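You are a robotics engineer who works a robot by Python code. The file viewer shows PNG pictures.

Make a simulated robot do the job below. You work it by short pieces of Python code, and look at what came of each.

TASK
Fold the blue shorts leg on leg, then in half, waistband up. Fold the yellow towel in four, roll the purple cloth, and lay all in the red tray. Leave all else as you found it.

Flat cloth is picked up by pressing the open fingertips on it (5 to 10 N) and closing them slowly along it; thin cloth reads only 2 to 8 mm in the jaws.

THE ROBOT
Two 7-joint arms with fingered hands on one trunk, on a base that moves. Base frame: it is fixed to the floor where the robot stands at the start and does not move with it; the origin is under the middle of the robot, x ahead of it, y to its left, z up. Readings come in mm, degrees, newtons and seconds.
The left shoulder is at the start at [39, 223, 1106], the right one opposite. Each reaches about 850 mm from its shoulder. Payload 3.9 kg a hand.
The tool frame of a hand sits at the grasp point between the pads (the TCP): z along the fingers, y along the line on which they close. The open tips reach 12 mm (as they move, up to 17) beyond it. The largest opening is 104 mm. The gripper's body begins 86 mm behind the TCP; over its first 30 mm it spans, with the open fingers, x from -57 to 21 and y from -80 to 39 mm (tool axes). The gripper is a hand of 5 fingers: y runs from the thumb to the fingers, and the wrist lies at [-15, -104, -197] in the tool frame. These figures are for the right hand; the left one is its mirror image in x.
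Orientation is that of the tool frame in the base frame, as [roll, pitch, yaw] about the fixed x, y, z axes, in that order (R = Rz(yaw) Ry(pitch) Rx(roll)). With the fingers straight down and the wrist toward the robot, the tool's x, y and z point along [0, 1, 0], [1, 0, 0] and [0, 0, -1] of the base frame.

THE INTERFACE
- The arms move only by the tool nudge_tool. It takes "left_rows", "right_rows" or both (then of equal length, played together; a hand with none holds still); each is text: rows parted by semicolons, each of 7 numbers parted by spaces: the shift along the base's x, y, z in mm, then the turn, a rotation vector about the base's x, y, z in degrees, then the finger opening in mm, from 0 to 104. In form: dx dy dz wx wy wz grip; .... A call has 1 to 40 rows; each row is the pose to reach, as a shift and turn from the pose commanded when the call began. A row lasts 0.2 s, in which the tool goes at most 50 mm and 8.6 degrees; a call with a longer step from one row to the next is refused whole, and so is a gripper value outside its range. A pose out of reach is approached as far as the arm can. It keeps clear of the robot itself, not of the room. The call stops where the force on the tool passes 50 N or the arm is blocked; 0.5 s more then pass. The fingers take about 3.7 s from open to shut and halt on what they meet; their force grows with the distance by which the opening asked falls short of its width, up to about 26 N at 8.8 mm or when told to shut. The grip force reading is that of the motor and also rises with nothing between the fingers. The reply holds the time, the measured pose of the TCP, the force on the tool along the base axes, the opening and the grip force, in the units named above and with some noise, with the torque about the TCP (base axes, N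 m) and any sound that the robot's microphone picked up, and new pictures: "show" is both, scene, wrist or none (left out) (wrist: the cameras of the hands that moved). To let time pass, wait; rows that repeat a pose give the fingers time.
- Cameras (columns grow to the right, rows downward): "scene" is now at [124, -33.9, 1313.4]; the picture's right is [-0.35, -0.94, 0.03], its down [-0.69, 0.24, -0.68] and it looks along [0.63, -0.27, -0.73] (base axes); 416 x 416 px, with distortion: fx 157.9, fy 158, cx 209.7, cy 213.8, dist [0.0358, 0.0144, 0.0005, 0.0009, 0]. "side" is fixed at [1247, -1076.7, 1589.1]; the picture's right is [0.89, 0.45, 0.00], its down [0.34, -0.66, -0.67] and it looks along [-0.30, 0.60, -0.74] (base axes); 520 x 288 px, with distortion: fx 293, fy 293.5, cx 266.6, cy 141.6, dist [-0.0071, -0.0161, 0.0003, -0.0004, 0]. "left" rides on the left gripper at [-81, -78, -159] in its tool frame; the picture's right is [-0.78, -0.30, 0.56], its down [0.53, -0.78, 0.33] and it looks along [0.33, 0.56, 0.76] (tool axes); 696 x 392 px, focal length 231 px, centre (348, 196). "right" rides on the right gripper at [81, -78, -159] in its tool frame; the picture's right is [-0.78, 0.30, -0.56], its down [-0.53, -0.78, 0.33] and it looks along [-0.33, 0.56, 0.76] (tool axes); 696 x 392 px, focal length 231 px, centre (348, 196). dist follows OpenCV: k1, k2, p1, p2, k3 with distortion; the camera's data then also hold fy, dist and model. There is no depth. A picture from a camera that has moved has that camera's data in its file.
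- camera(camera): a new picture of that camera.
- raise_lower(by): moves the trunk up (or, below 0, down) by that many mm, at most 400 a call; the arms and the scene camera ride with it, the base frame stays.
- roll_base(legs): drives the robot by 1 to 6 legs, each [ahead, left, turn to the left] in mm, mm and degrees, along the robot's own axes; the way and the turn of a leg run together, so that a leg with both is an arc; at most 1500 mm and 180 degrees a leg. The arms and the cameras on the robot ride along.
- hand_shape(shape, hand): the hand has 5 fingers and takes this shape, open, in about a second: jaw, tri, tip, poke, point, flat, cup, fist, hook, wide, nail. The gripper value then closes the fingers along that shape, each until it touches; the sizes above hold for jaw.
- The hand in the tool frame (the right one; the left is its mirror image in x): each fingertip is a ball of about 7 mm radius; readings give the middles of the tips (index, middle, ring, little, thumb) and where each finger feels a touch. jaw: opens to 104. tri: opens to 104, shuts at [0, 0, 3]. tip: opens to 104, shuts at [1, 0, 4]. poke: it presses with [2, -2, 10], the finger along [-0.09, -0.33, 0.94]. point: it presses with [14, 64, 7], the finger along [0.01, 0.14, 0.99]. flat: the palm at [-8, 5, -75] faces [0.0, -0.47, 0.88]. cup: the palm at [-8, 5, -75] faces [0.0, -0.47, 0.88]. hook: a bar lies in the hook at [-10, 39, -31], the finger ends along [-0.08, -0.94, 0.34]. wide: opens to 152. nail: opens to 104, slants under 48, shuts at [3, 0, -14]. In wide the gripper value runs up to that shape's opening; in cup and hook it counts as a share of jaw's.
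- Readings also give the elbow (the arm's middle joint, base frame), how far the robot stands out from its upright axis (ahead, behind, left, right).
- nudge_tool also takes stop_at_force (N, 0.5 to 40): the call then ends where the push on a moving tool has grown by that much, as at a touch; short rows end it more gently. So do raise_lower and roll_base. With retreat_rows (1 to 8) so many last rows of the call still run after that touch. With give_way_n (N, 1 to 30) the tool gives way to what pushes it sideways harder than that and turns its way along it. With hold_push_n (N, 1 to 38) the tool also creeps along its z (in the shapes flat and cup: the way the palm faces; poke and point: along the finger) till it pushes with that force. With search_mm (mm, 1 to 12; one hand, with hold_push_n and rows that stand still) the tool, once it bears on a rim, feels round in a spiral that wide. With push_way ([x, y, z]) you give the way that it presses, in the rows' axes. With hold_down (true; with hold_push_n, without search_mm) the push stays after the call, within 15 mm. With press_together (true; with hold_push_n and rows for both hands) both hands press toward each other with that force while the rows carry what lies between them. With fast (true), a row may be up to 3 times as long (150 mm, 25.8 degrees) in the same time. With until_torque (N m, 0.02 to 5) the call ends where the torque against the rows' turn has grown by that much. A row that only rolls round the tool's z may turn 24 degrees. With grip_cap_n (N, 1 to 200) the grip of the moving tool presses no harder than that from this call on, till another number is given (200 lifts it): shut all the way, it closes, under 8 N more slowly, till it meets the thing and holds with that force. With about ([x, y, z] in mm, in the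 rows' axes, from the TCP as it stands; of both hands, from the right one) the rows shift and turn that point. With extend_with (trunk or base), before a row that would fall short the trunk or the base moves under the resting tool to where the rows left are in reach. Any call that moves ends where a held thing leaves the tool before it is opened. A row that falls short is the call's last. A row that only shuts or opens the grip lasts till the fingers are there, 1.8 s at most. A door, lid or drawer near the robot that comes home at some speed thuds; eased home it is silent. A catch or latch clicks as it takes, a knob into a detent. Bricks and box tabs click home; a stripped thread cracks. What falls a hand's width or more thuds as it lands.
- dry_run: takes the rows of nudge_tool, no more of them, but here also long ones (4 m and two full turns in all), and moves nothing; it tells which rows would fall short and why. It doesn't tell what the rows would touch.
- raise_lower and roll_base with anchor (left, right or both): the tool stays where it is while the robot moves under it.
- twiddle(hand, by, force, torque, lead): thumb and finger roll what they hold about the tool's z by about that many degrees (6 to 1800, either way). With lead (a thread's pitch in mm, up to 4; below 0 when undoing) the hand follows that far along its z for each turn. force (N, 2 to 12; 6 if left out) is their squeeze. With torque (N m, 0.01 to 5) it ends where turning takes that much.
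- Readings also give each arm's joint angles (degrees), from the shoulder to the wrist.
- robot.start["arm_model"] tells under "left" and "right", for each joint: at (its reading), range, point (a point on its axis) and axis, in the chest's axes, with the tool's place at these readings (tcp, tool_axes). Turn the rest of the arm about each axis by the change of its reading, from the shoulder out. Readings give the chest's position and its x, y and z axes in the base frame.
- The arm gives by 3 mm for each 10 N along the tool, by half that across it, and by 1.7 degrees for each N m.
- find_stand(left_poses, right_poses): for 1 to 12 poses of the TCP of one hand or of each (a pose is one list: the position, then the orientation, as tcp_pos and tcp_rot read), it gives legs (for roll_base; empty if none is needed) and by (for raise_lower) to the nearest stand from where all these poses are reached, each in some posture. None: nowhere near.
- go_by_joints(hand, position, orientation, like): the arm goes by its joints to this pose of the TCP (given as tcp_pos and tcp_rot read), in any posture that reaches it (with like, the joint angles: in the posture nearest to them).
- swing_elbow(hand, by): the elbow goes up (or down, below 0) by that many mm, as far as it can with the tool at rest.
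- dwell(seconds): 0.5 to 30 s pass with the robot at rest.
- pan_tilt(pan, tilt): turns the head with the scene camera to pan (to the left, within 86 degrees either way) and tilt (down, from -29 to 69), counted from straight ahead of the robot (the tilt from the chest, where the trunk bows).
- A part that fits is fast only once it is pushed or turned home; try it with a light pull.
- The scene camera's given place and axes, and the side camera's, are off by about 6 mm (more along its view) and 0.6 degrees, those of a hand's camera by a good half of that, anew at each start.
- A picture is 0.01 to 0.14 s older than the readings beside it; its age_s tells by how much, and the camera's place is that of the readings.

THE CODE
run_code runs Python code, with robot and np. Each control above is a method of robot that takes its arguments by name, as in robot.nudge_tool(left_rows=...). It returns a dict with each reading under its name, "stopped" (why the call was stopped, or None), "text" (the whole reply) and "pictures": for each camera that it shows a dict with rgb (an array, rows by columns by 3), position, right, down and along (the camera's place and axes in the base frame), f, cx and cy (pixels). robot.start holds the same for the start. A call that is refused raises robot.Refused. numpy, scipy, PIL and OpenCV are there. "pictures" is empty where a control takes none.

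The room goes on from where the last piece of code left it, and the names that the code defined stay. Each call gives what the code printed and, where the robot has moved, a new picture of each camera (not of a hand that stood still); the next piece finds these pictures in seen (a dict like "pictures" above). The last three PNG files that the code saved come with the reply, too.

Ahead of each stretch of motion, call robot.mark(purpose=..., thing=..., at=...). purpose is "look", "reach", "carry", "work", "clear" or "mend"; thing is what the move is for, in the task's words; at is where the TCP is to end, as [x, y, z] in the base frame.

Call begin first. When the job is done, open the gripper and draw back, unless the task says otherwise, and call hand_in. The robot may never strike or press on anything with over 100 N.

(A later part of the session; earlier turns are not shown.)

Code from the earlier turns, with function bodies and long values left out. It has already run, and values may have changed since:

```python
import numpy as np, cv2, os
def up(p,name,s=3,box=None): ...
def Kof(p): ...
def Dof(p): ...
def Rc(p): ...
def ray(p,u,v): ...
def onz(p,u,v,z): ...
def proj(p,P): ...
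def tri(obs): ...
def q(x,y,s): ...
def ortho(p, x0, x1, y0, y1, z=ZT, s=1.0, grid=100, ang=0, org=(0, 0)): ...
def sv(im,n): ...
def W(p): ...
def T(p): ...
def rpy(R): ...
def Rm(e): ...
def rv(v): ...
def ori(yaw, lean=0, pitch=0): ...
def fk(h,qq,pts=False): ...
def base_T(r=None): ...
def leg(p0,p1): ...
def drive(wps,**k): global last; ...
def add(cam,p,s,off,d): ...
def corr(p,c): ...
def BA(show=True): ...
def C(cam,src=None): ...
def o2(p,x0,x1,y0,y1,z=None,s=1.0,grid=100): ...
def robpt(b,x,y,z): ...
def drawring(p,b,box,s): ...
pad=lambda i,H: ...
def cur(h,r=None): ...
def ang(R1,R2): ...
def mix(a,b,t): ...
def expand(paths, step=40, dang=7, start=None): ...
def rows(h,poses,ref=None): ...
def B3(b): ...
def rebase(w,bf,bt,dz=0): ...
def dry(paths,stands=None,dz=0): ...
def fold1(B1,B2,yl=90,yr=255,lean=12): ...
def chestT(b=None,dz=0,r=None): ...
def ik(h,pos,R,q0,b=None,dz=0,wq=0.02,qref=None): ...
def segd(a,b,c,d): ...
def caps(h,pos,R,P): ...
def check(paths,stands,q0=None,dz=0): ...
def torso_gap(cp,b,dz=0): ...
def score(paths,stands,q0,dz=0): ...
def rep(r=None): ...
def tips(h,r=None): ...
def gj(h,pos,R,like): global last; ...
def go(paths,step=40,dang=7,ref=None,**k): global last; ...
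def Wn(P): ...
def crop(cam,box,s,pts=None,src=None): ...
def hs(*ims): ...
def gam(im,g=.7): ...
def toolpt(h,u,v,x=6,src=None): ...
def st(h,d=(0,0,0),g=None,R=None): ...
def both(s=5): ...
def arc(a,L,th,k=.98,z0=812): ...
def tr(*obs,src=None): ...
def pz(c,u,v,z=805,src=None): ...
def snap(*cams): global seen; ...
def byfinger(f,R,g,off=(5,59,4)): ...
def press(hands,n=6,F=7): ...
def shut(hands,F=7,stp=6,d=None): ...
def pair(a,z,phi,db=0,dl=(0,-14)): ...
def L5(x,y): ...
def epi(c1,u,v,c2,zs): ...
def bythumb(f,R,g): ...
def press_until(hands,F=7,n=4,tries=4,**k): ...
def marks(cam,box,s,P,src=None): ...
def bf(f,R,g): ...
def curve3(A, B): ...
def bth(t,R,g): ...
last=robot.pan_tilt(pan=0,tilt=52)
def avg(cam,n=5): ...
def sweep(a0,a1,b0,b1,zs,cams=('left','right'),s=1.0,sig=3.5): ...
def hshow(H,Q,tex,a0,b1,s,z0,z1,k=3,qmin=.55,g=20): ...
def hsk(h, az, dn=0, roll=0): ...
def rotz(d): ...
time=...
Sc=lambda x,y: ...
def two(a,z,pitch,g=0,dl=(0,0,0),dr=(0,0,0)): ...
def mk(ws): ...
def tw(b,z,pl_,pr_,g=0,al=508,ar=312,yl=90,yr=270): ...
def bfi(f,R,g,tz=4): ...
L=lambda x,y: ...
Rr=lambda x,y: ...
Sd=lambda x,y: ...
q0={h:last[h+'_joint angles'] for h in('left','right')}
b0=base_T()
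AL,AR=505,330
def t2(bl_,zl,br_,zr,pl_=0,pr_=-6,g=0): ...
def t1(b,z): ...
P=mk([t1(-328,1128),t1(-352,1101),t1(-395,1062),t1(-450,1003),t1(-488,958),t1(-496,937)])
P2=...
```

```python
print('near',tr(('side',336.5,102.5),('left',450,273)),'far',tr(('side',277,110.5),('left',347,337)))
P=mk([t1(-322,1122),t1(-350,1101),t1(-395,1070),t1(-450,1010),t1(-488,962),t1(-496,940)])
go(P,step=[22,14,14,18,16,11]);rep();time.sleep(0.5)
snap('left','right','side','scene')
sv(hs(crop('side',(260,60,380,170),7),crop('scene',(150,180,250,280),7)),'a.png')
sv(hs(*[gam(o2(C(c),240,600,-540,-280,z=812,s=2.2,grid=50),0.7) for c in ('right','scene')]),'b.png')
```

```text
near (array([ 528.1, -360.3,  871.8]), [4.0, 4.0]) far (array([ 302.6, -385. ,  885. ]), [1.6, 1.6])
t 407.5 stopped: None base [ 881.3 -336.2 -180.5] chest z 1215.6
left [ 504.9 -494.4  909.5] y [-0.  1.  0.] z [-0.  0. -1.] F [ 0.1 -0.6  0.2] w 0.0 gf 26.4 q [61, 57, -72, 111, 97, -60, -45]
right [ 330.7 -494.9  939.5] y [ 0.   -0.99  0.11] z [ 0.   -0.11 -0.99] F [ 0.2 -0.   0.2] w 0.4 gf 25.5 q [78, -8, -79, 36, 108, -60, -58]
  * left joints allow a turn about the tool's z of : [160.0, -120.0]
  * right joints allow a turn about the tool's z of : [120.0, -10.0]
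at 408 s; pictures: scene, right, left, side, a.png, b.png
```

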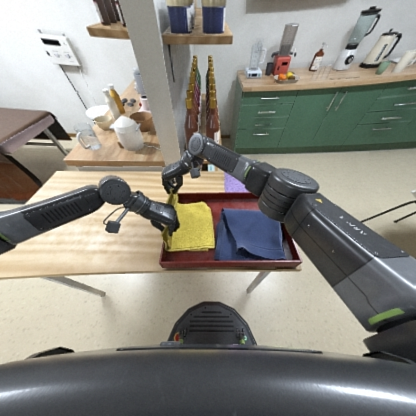

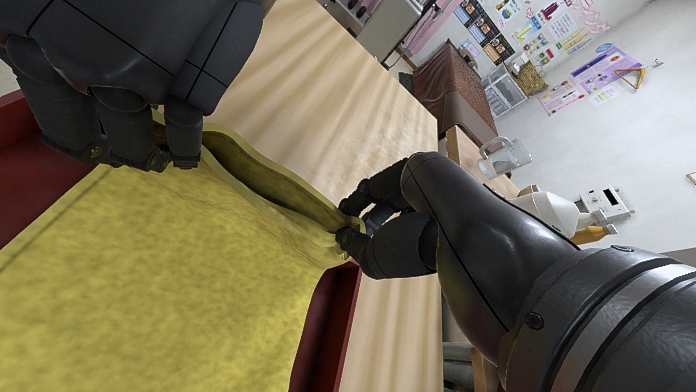

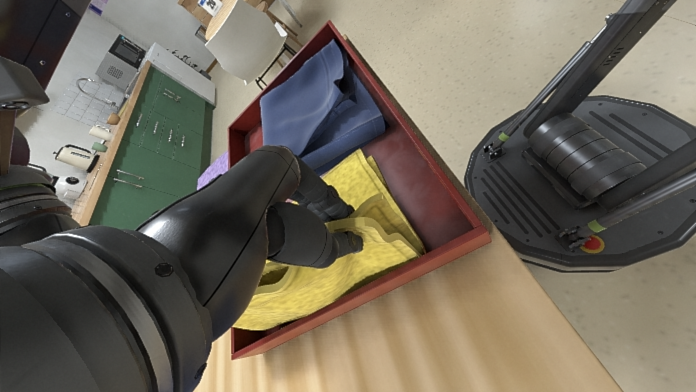

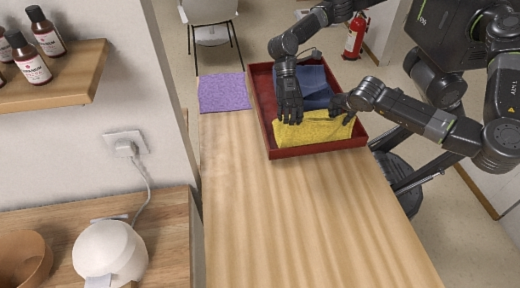

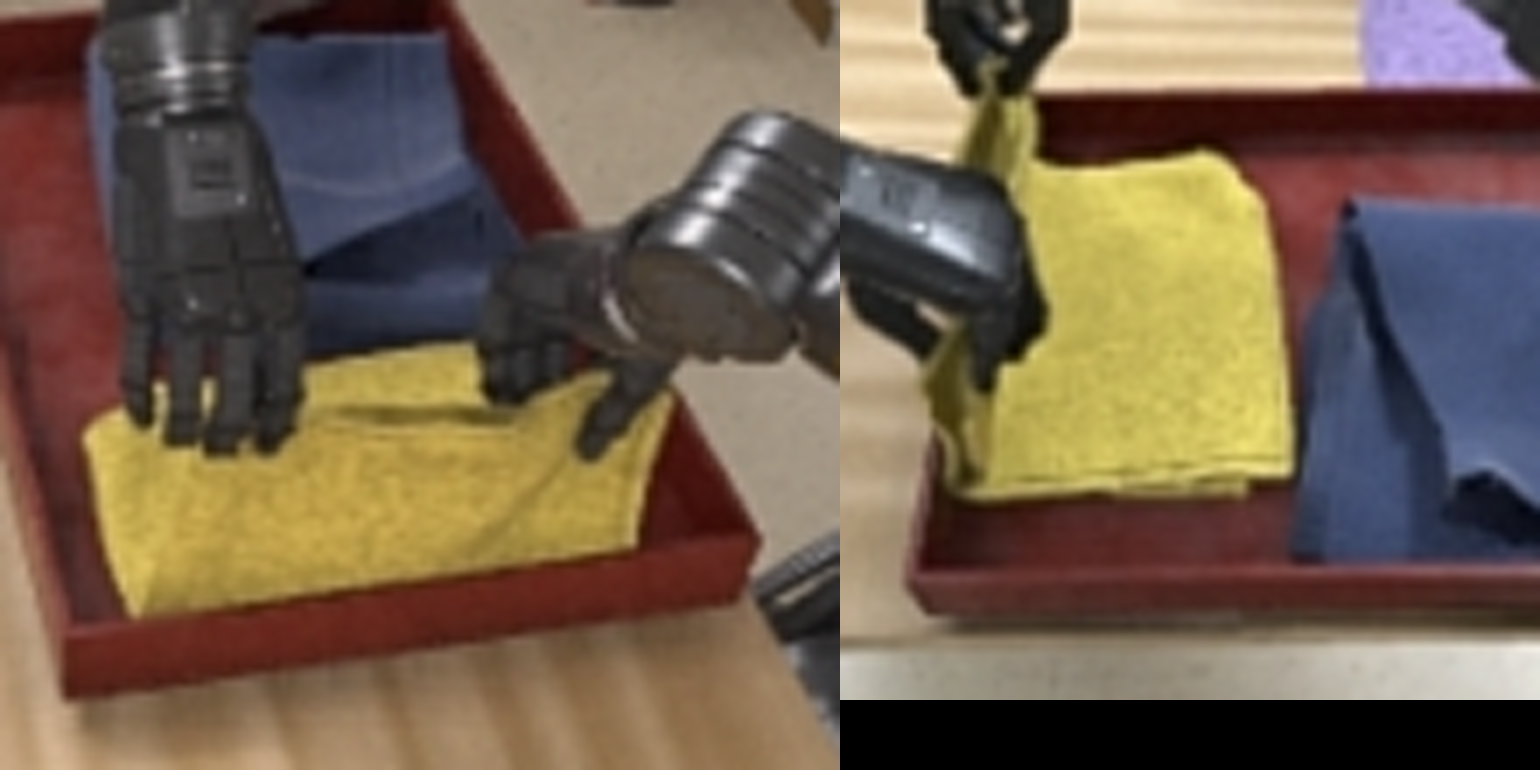

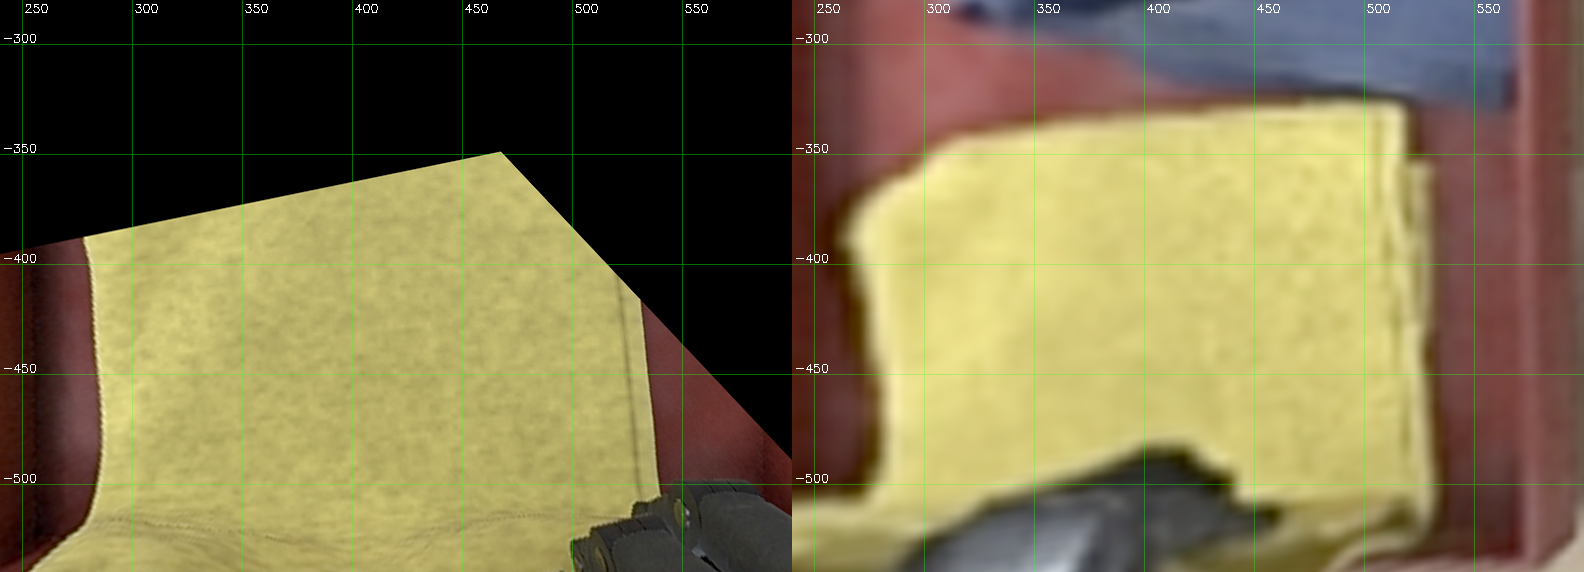

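```python
robot.mark(purpose='mend',thing='yellow towel',at=W([330,-360,1070]).tolist())
def t3(l,r,pl_=0,pr_=-6,yl=90,yr=270,g=0): return ((np.array(l,float),ori(yl,0,pl_),g),(np.array(r,float),ori(yr,0,pr_),g))
P=mk([t3((505,-450,985),(330,-450,1008)),t3((505,-375,1062),(330,-368,1085)),t3((497,-325,1108),(330,-280,1118),yl=80,yr=260),t3((485,-322,1108),(325,-252,1092),yl=72,yr=252)])
print(dry(P));go(P,step=[24,24,24,14]);rep();time.sleep(0.8)
snap('left','right','side','scene')
sv(hs(crop('side',(255,30,380,140),7),crop('scene',(175,160,265,260),8)),'a.png')
```

```text
every row is in reach
t 412.1 stopped: None base [ 881.3 -336.2 -180.5] chest z 1215.5
left [ 484.5 -322.1 1107.8] y [0.31 0.95 0.  ] z [ 0.  0. -1.] F [-0.7  0.1 -0.4] w 0.0 gf 26.3 q [86, 24, -67, 95, 109, -81, -36]
right [ 325.1 -252.1 1093.2] y [-0.31 -0.94  0.11] z [-0.03 -0.1  -0.99] F [ 0.8 -0.6  0.1] w 0.4 gf 25.9 q [92, 35, -80, 77, 111, -63, -33]
  * left joints allow a turn about the tool's z of : [130.0, -220.0]
  * right joints allow a turn about the tool's z of : [190.0, -60.0]
at 413 s; pictures: scene, right, left, side, a.png
```

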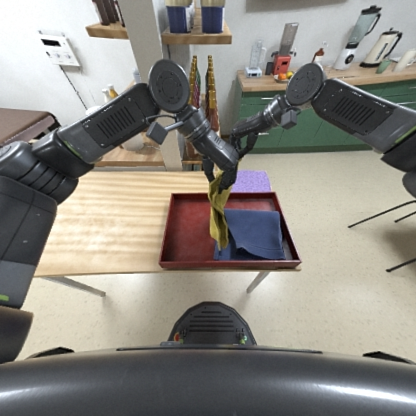

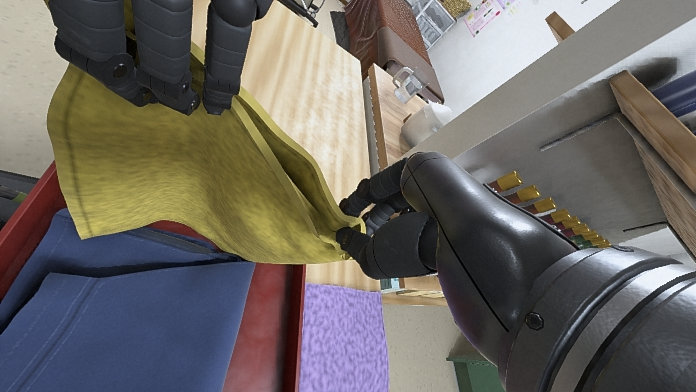

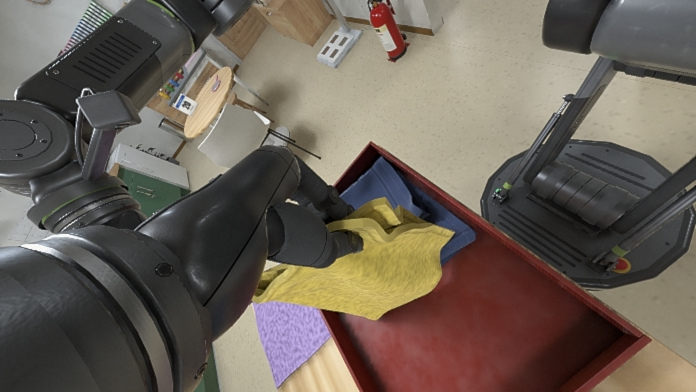

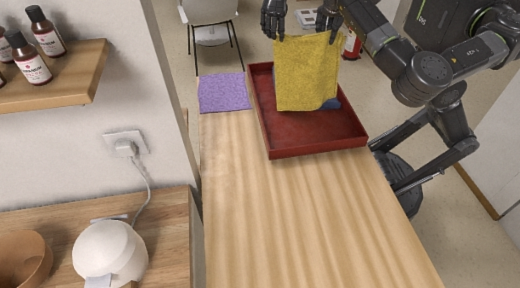

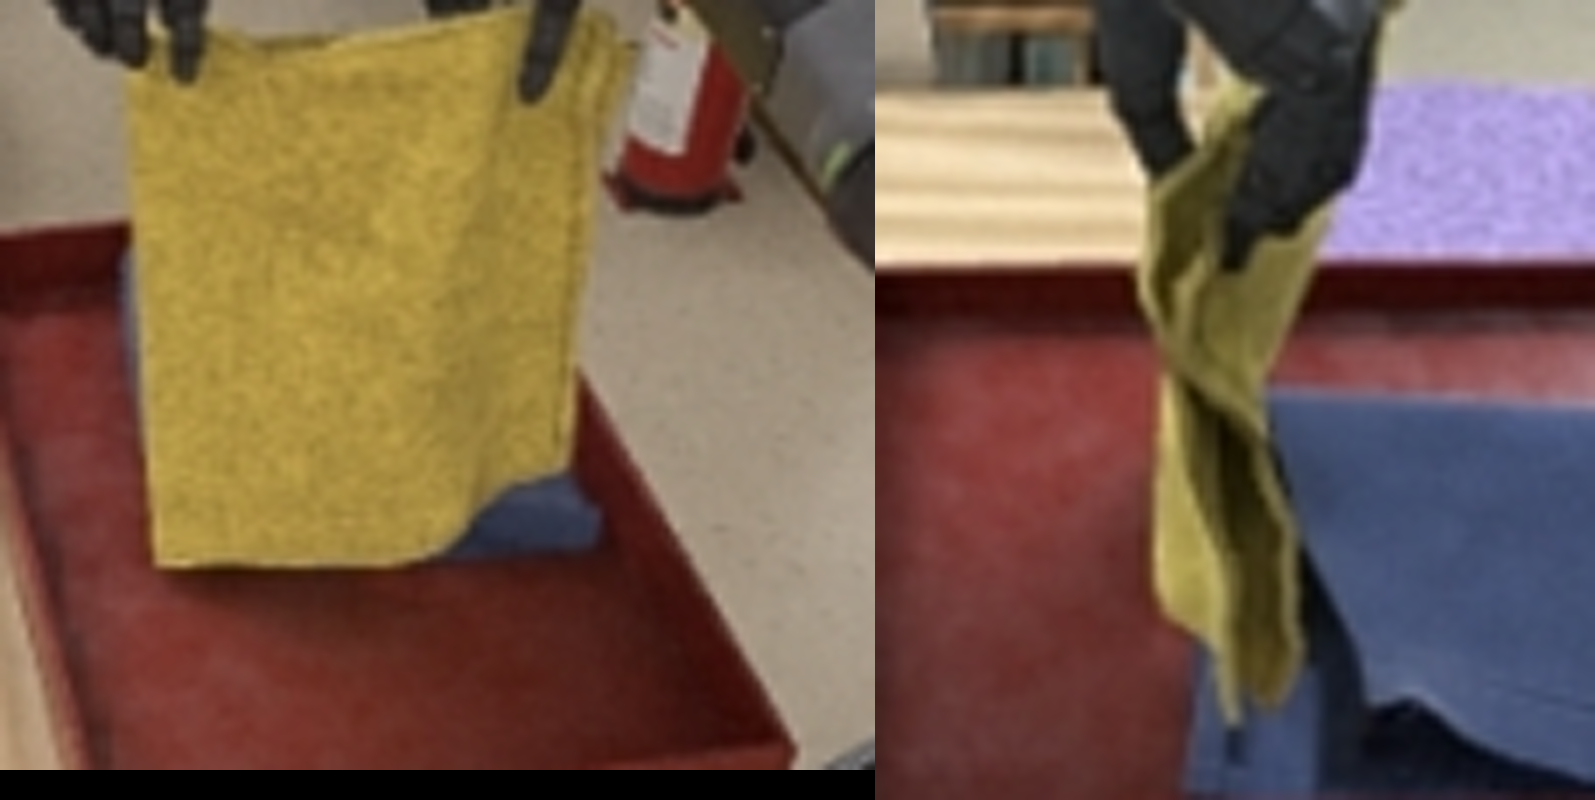

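```python
avg('left',2);avg('side',2);avg('right',2)
sv(hs(gam(crop('left',(330,190,490,350),5),.7),gam(crop('right',(40,170,330,290),3),.7)),'a.png')
Sd=lambda x,y:('side',255+x/7-.5,30+y/7-.5)
print('far',tr(('left',375,319),Sd(157,567)),'bulge',tr(('left',432,291),Sd(420,560)),'near',tr(('left',455,232),Sd(570,470),('scene',175+(1230-875)/8,160+722/8)))
print('near inner',tr(('right',81,239),('scene',175+(1275-875)/8,160+708/8)))
```

```text
far (array([ 321.7, -303.7,  808.5]), [2.4, 2.4]) bulge (array([ 454.2, -346.7,  835.1]), [2.0, 2.0]) near (array([ 550.5, -309.3,  854.2]), [2.5, 1.3, 3.1])
near inner (array([ 535.9, -285.3,  843.7]), [0.0, 0.0])
at 413 s; pictures: a.png
```

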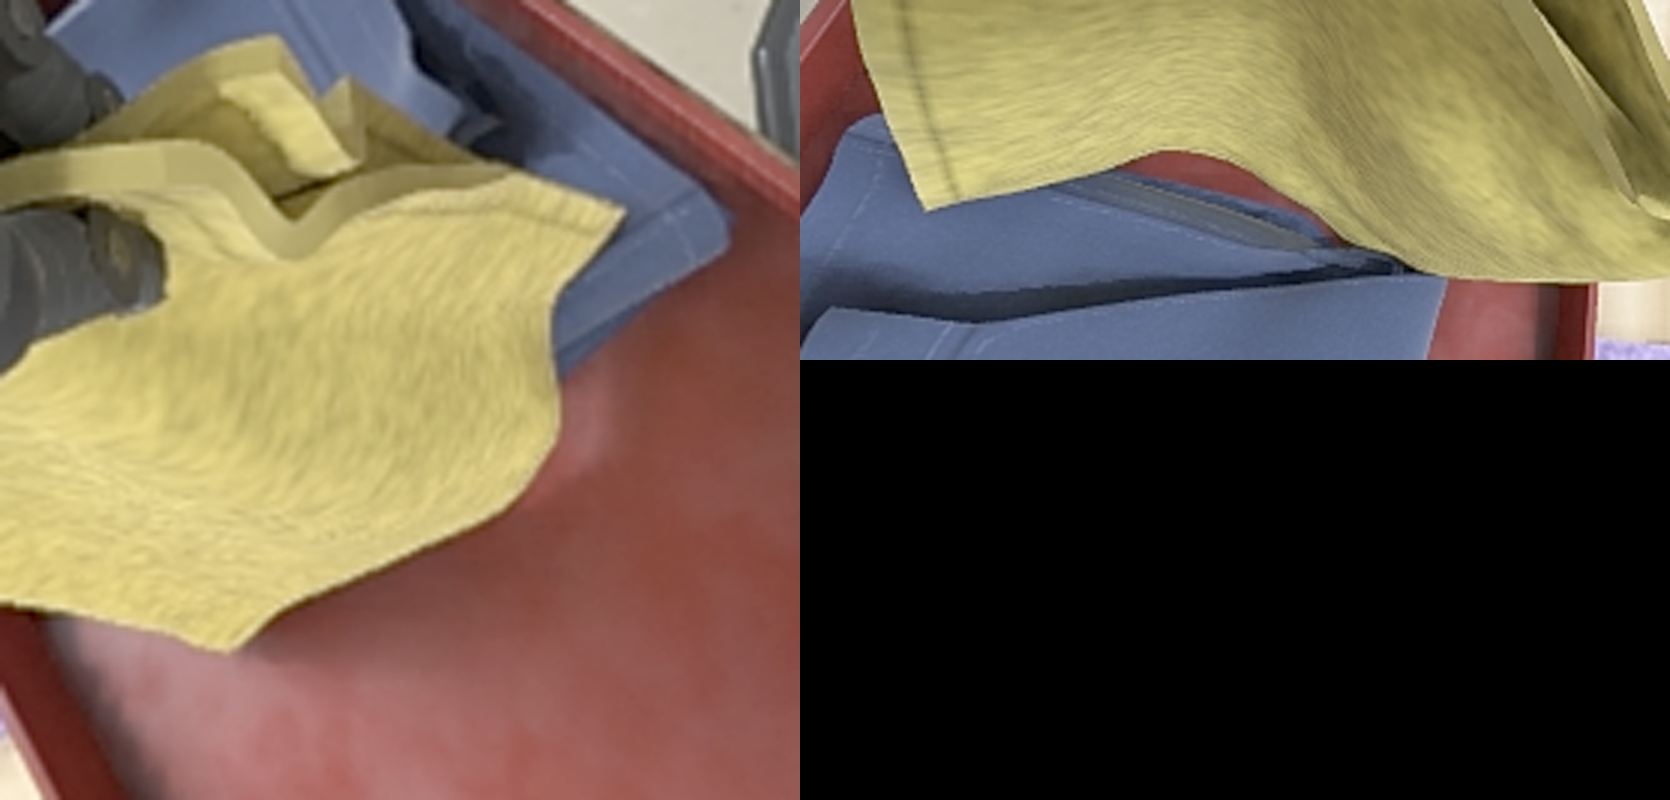

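```python
robot.mark(purpose='work',thing='yellow towel',at=W([330,-499,940]).tolist())
P=mk([t3((497,-345,1100),(329,-310,1089),yl=80,yr=260),t3((505,-368,1084),(330,-365,1084)),t3((505,-388,1064),(330,-400,1072)),t3((505,-425,1032),(330,-432,1046)),t3((505,-465,986),(330,-466,1003)),t3((505,-492,943),(330,-492,962)),t3((505,-499,916),(330,-499,940))])
print(dry(P));go(P,step=[15,15,14,15,18,16,12]);rep();time.sleep(0.5)
snap('left','right','side');avg('scene',3)
sv(hs(crop('side',(260,60,380,170),7),crop('scene',(150,180,250,280),7)),'a.png')
sv(hs(*[gam(o2(C(c),240,600,-540,-280,z=814,s=2.2,grid=50),0.7) for c in ('left','scene')]),'b.png')
```

```text
every row is in reach
t 419.8 stopped: None base [ 881.3 -336.2 -180.5] chest z 1215.9
left [ 505.5 -498.4  916.2] y [ 0.01  1.   -0.  ] z [ 0. -0. -1.] F [-0.2 -0.5  0.2] w 0.0 gf 26.6 q [61, 57, -71, 111, 98, -61, -45]
right [ 330.  -498.3  939.8] y [-0.   -0.99  0.1 ] z [-0.   -0.1  -0.99] F [ 0.2 -0.3 -0.2] w 0.4 gf 26.1 q [79, -8, -81, 36, 110, -59, -58]
  * left joints allow a turn about the tool's z of : [160.0, -170.0]
  * right joints allow a turn about the tool's z of : [120.0, -10.0]
at 420 s; pictures: scene, right, left, side, a.png, b.png
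```

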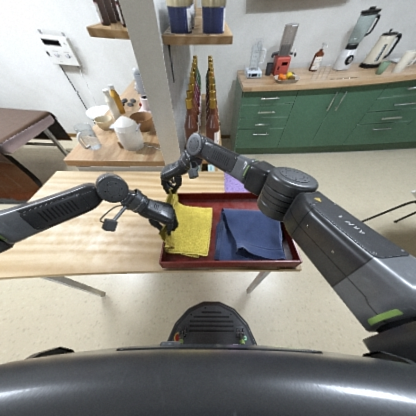

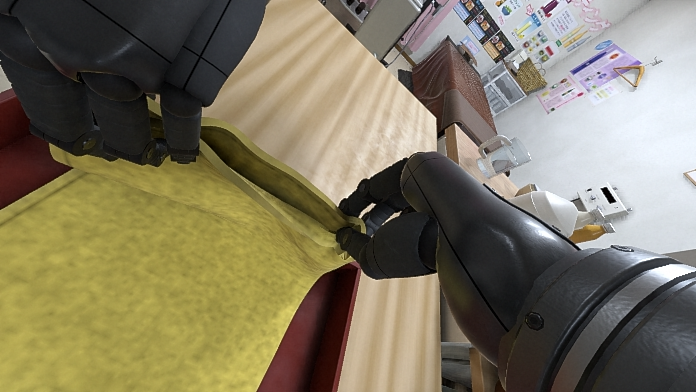

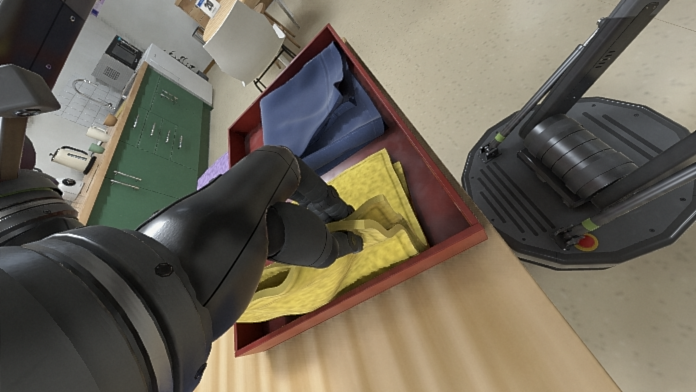

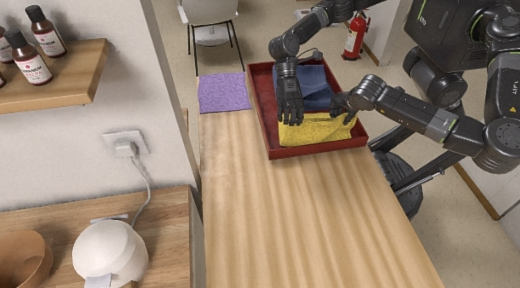

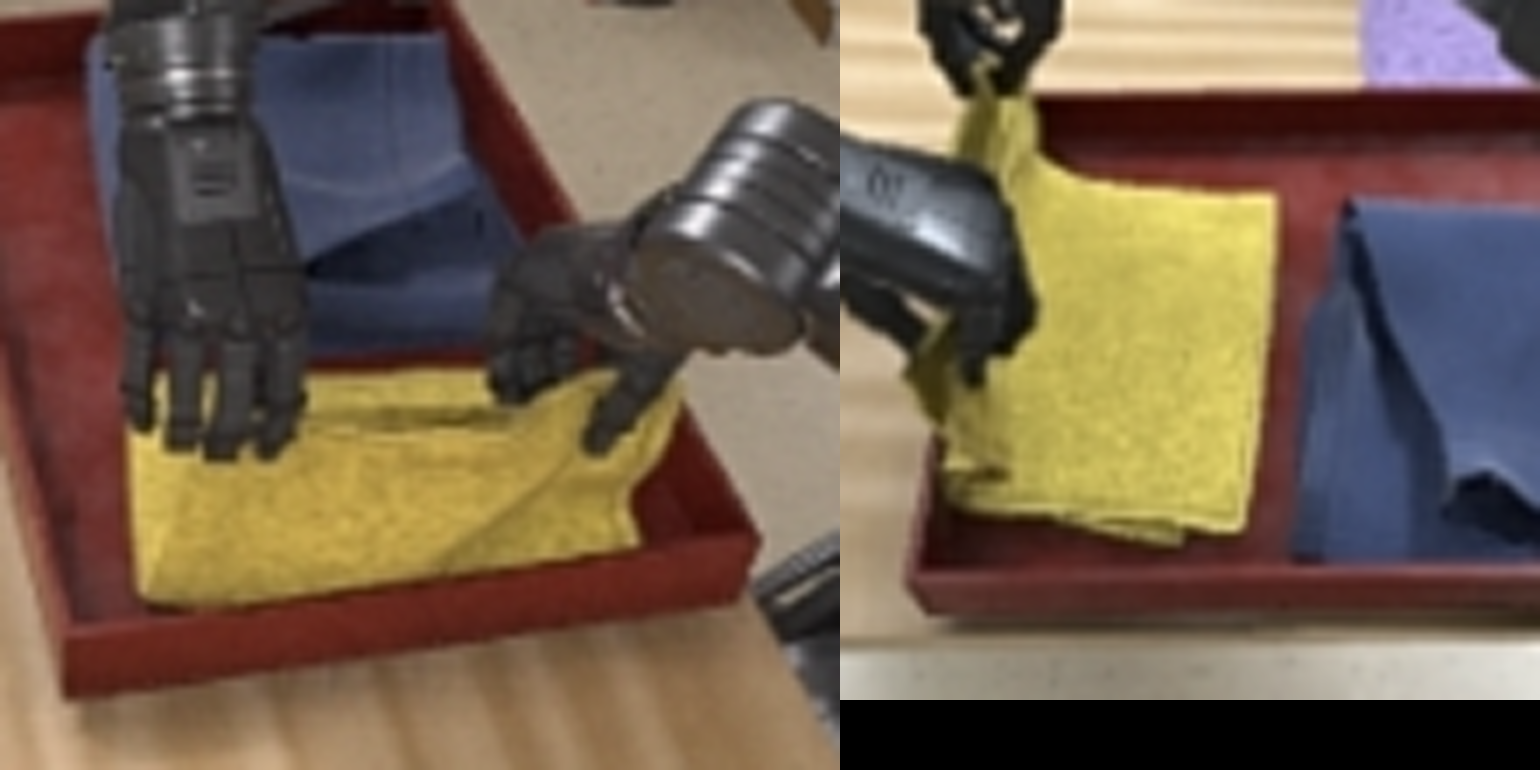

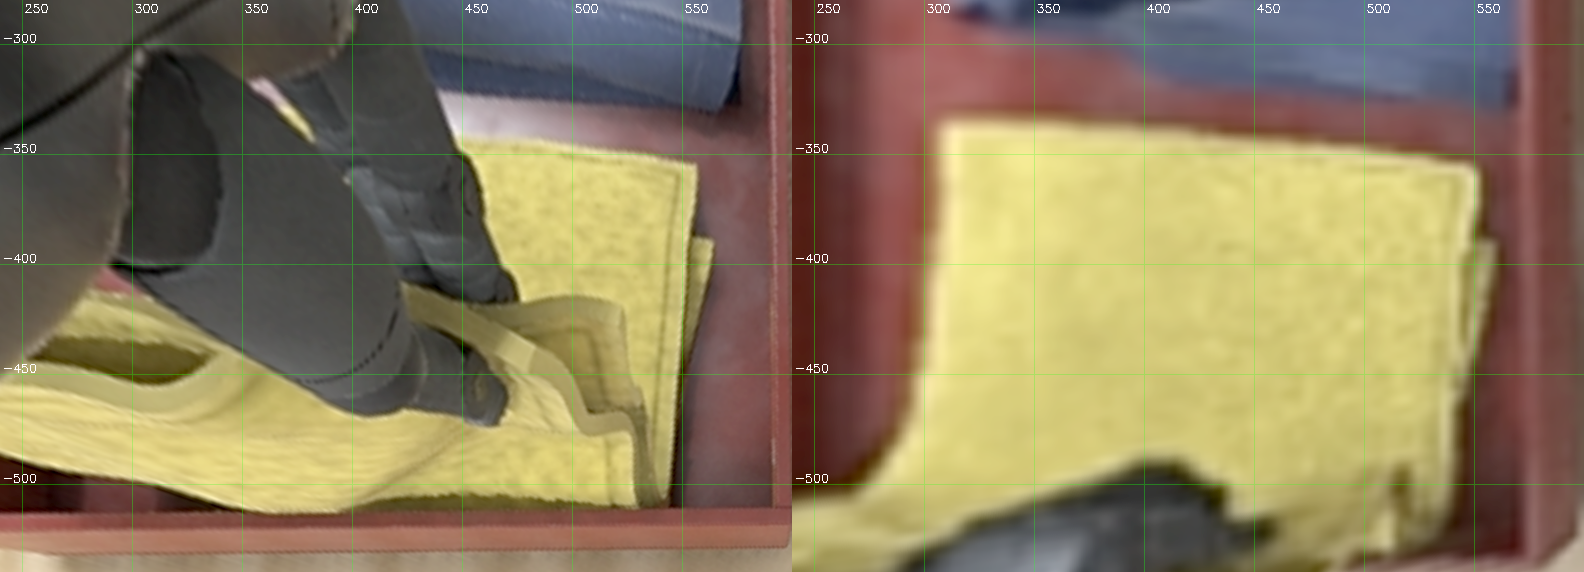

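```python
robot.mark(purpose='work',thing='yellow towel',at=W([338,-356,846]).tolist())
P=mk([t3((506,-475,897),(331,-465,918),5,-12),t3((508,-447,878),(334,-425,892),11,-18,yl=88,yr=268),t3((509,-420,858),(337,-385,864),17,-24,yl=85,yr=265),t3((509,-401,846),(338,-357,846),22,-29,yl=83,yr=263)])
print(dry(P));go(P,step=14,dang=4);rep();time.sleep(0.3)
snap('left','right');avg('side',3);avg('scene',3)
sv(hs(crop('side',(260,70,380,170),7),crop('scene',(150,185,250,280),7)),'a.png')
sv(hs(gam(crop('left',(280,130,520,370),3.3),.7),gam(crop('right',(100,120,420,360),3.3),.7)),'b.png')
```

```text
every row is in reach
t 423.8 stopped: None base [ 881.3 -336.2 -180.5] chest z 1214.5
left [ 508.9 -401.7  845.9] y [ 0.11  0.92 -0.37] z [-0.05 -0.37 -0.93] F [-0.8 -0.3  0.2] w 0.0 gf 26.2 q [66, 30, -86, 103, 74, -73, -24]
right [ 338.  -357.4  845.8] y [-0.11 -0.87  0.49] z [-0.06 -0.48 -0.87] F [ 1.2 -0.   0.1] w 0.4 gf 26.2 q [54, 18, -64, 55, 122, -51, -83]
  * left joints allow a turn about the tool's z of : [160.0, -100.0]
  * right joints allow a turn about the tool's z of : [30.0, -30.0]
at 424 s; pictures: scene, right, left, side, a.png, b.png
```

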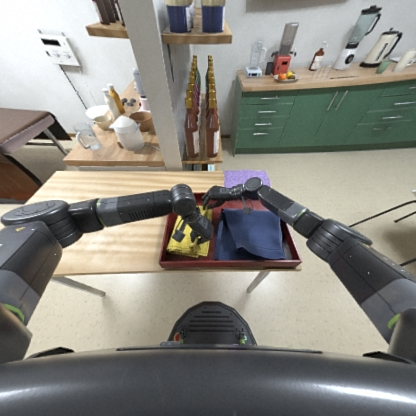

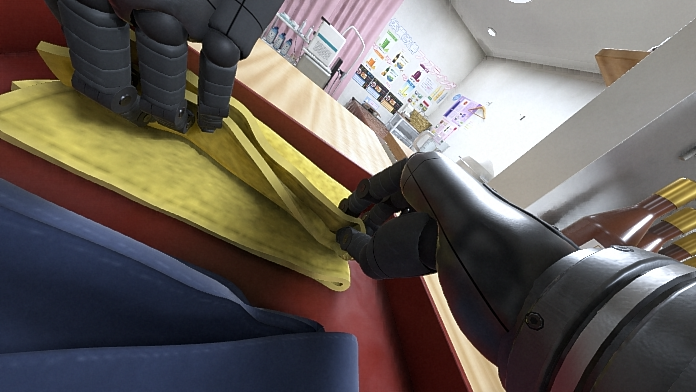

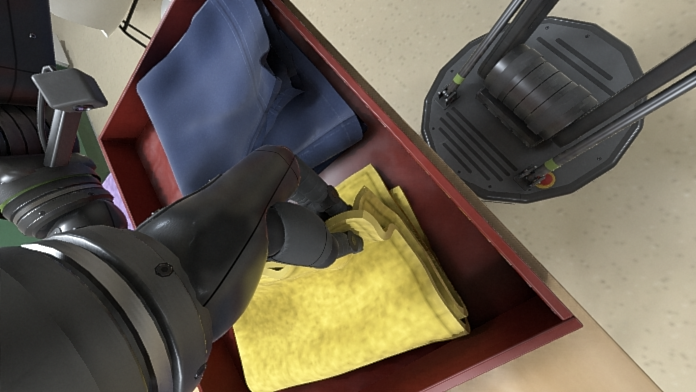

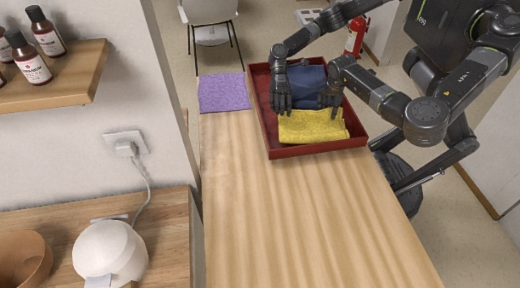

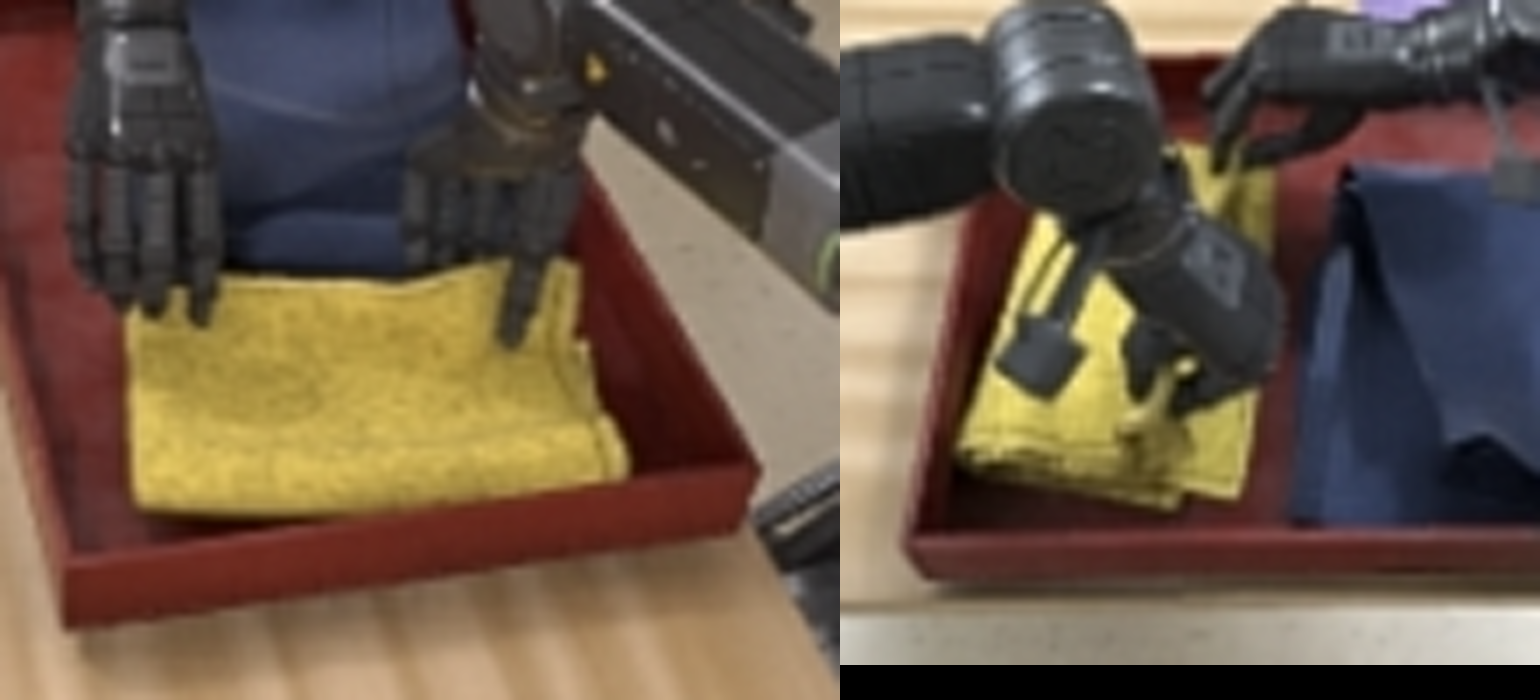

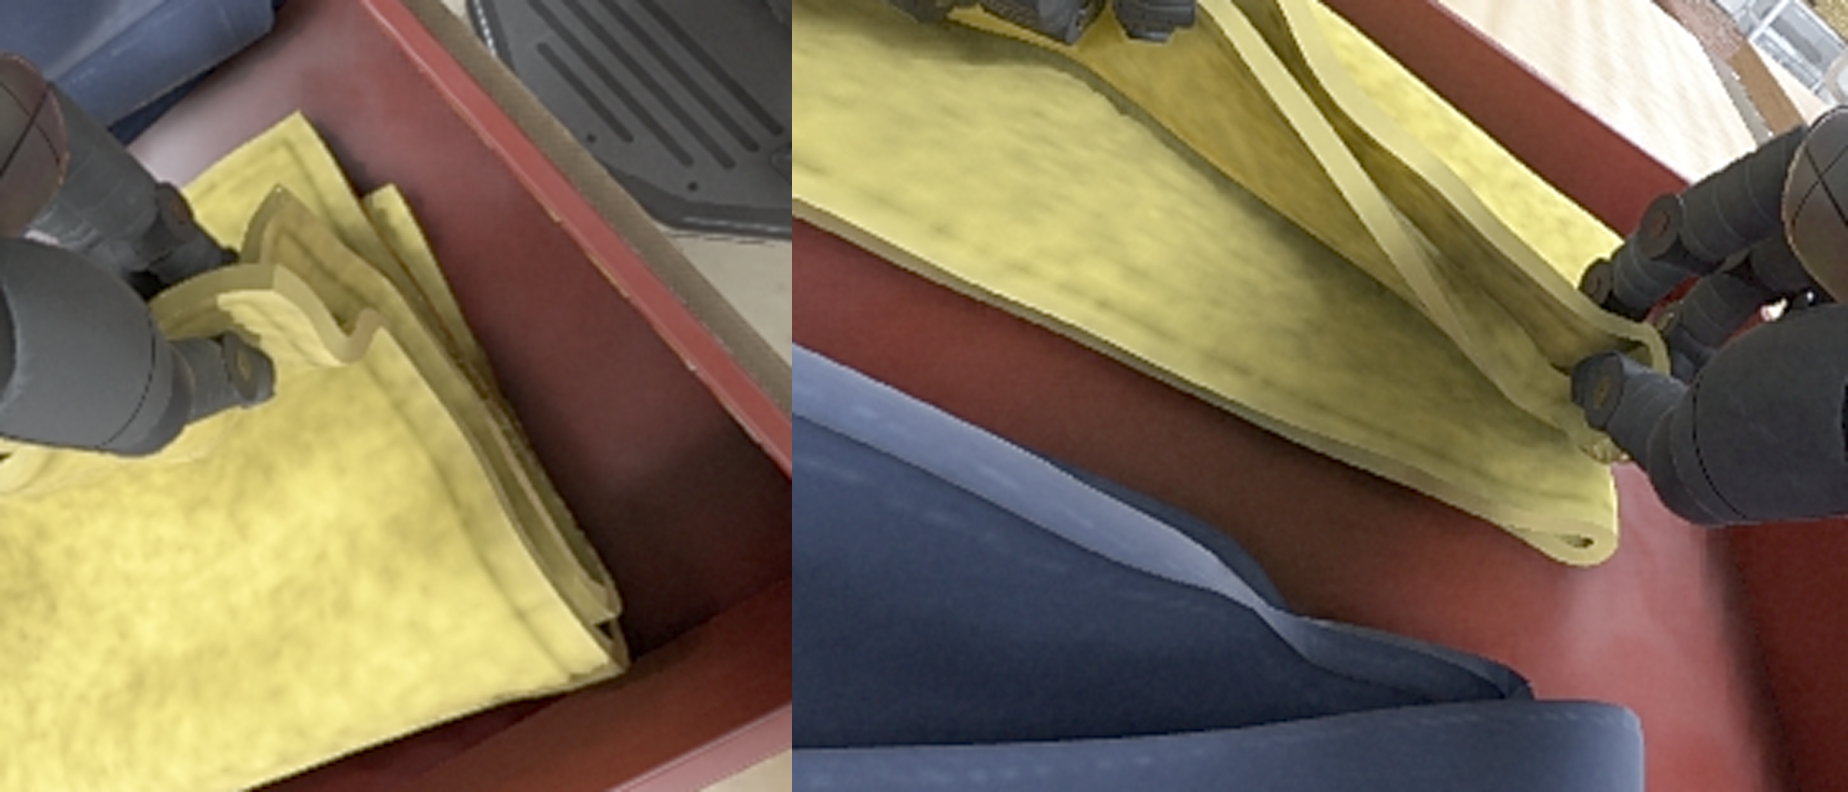

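```python
k=dict(yl=83,yr=263)
go(mk([t3((511,-398,840),(339,-355,839),24,-31,**k)]),step=7)
robot.mark(purpose='clear',thing='yellow towel',at=W([330,-300,950]).tolist())
go(mk([t3((511,-398,841),(339,-355,840),24,-31,g=24,**k)]))
P=mk([t3((513,-380,846),(340,-338,848),24,-31,g=28,**k),t3((516,-358,868),(341,-318,872),22,-28,g=32,**k),t3((520,-350,930),(335,-290,935),12,-20,g=44,yl=95,yr=250),t3((520,-400,1000),(320,-240,1000),4,-12,g=56,yl=115,yr=230)])
print(dry(P));go(P,step=[9,15,25,30]);rep();time.sleep(0.3)
snap('left','right');avg('side',3);avg('scene',3)
sv(hs(crop('side',(260,70,380,170),7),crop('scene',(150,185,250,280),7)),'a.png')
sv(hs(*[gam(o2(C(c),270,600,-540,-300,z=826,s=2.4,grid=50),0.7) for c in ('left','right')]),'b.png')
```

```text
every row is in reach
t 428.5 stopped: None base [ 881.3 -336.2 -180.5] chest z 1214.9
left [ 520.1 -400.7  999.9] y [-0.42  0.9  -0.07] z [ 0.03 -0.06 -1.  ] F [ 0.3 -0.4  0.5] w 55.1 gf 0.0 q [71, 44, -69, 125, 75, -71, 14]
right [ 320.2 -240.7 1000.3] y [-0.63 -0.75  0.21] z [-0.13 -0.16 -0.98] F [ 0.2 -0.3 -0.4] w 55.5 gf 0.0 q [84, 43, -87, 92, 86, -39, -2]
  * left joints allow a turn about the tool's z of : [190.0, -140.0]
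  * right joints allow a turn about the tool's z of : [180.0, -140.0]
at 428 s; pictures: scene, right, left, side, a.png, b.png
```

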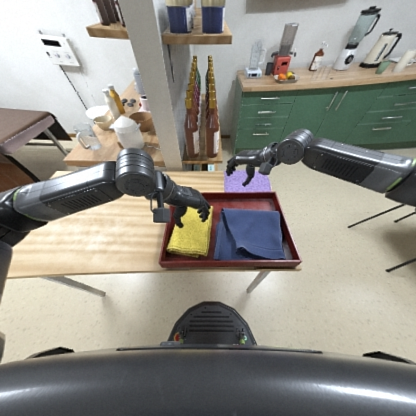

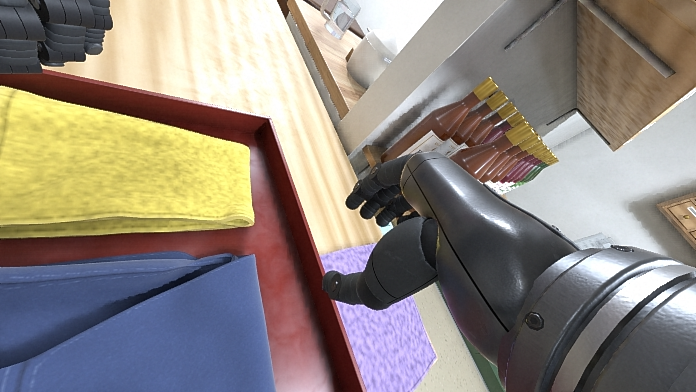

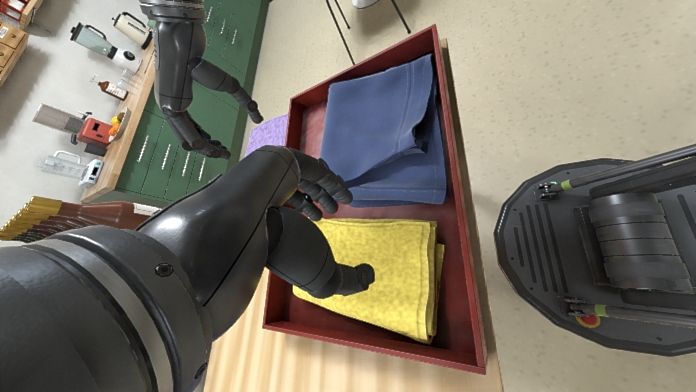

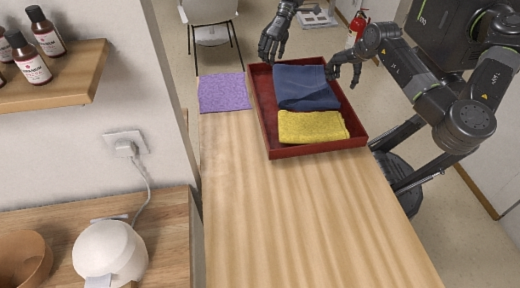

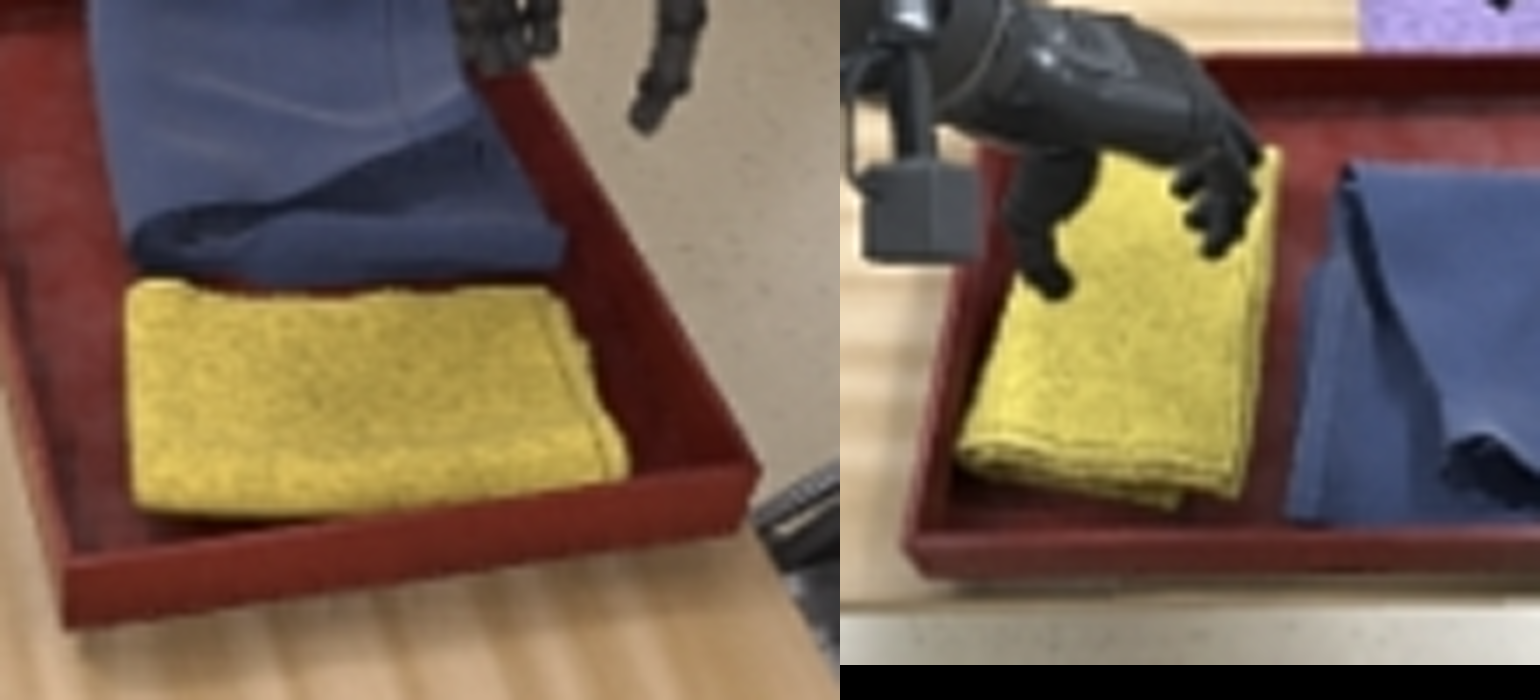

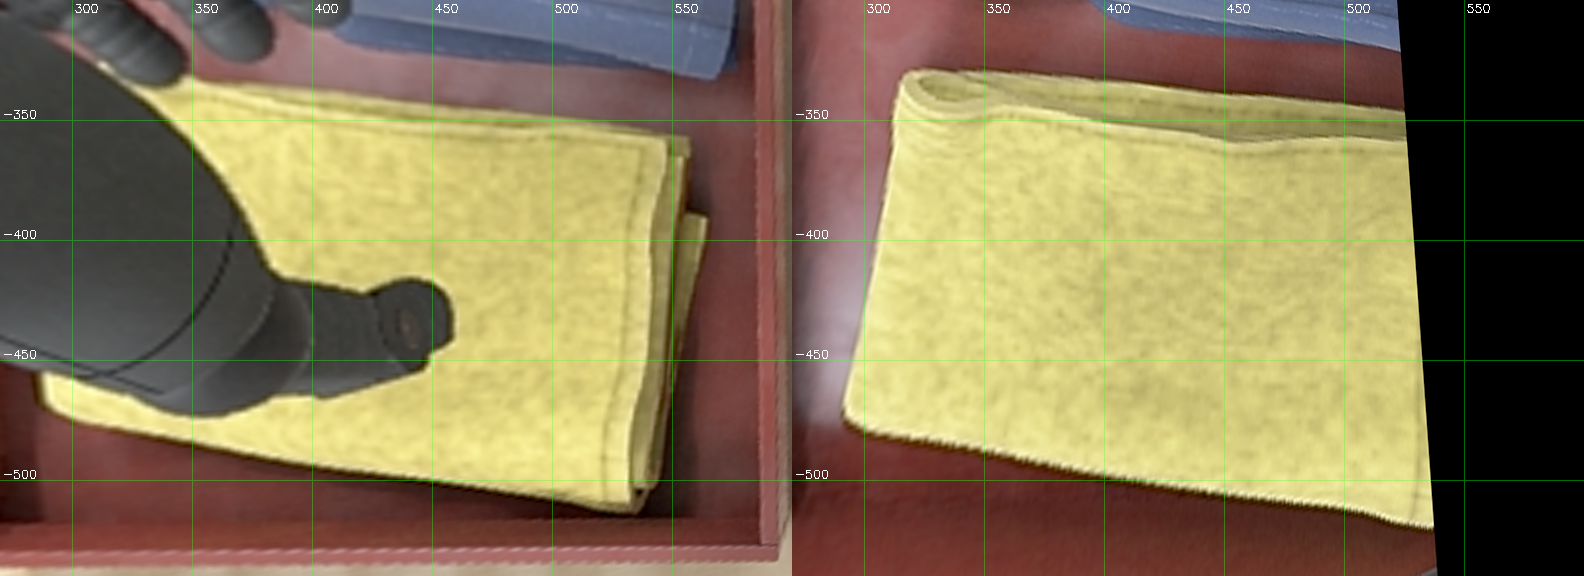

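```python
Rs=ori(112,0,22)
P={'left':[bfi((505,-250,915),ori(114,0,16),56),bfi((508,-226,876),Rs,56),bfi((512,-226,832),Rs,56)],'right':[((300,-180,1010),ori(215,0,-10),56),((290,-150,1015),ori(208,0,-10),56),((285,-135,1015),ori(205,0,-10),56)]}
b0=base_T();q0={h:last[h+'_joint angles'] for h in('left','right')};print(score(P,[b0]*3,q0),dry(P))
robot.mark(purpose='work',thing='blue shorts',at=W(P['left'][-1][0]).tolist())
go(P,step=[32,18,11]);print(last['left_force'],tips('left').round())
go({'left':[st('left',d=(d,-d*0.1,0)) for d in (0,0,4,8,12,16,20)]},hold_push_n=3,push_way=[0,0,-1]);print(last['left_force'],tips('left').round())
robot.mark(purpose='clear',thing='blue shorts',at=W([470,-400,1010]).tolist())
go({'left':[st('left',d=(0,0,35)),((500,-330,960),ori(135,0,6),56),((440,-430,1015),ori(160,0,-8),56)]},step=[14,35,35]);rep()
snap('left','right');avg('side',3);avg('scene',3)
sv(hs(crop('side',(260,50,380,160),7),crop('scene',(200,190,305,275),7)),'a.png')
```

```text
{'err': 0, 'gap': 84, 'torso': 145, 'marg': 30} every row is in reach
[0.3, -0.2, 0.5] [[ 518. -224.  833.]
 [ 501. -230.  833.]
 [ 485. -236.  837.]
 [ 469. -235.  847.]
 [ 536. -287.  860.]]
[-0.2, -0.8, 1.1] [[ 537. -225.  827.]
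 [ 521. -232.  827.]
 [ 504. -237.  830.]
 [ 488. -236.  841.]
 [ 556. -288.  854.]]
t 437.8 stopped: None base [ 881.3 -336.2 -180.5] chest z 1215.3
left [ 440.8 -430.8 1015.1] y [-0.93  0.35  0.14] z [-0.13  0.04 -0.99] F [ 0.  -0.6  0.3] w 55.9 gf 0.1 q [68, 44, -68, 128, 42, -80, 57]
right [ 285.4 -136.  1015. ] y [-0.89 -0.42  0.17] z [-0.15 -0.07 -0.99] F [-0.1  0.2 -0.3] w 55.5 gf 0.0 q [87, 50, -89, 92, 70, -44, 25]
  * left joints allow a turn about the tool's z of : [220.0, -110.0]
at 438 s; pictures: scene, right, left, side, a.png
```

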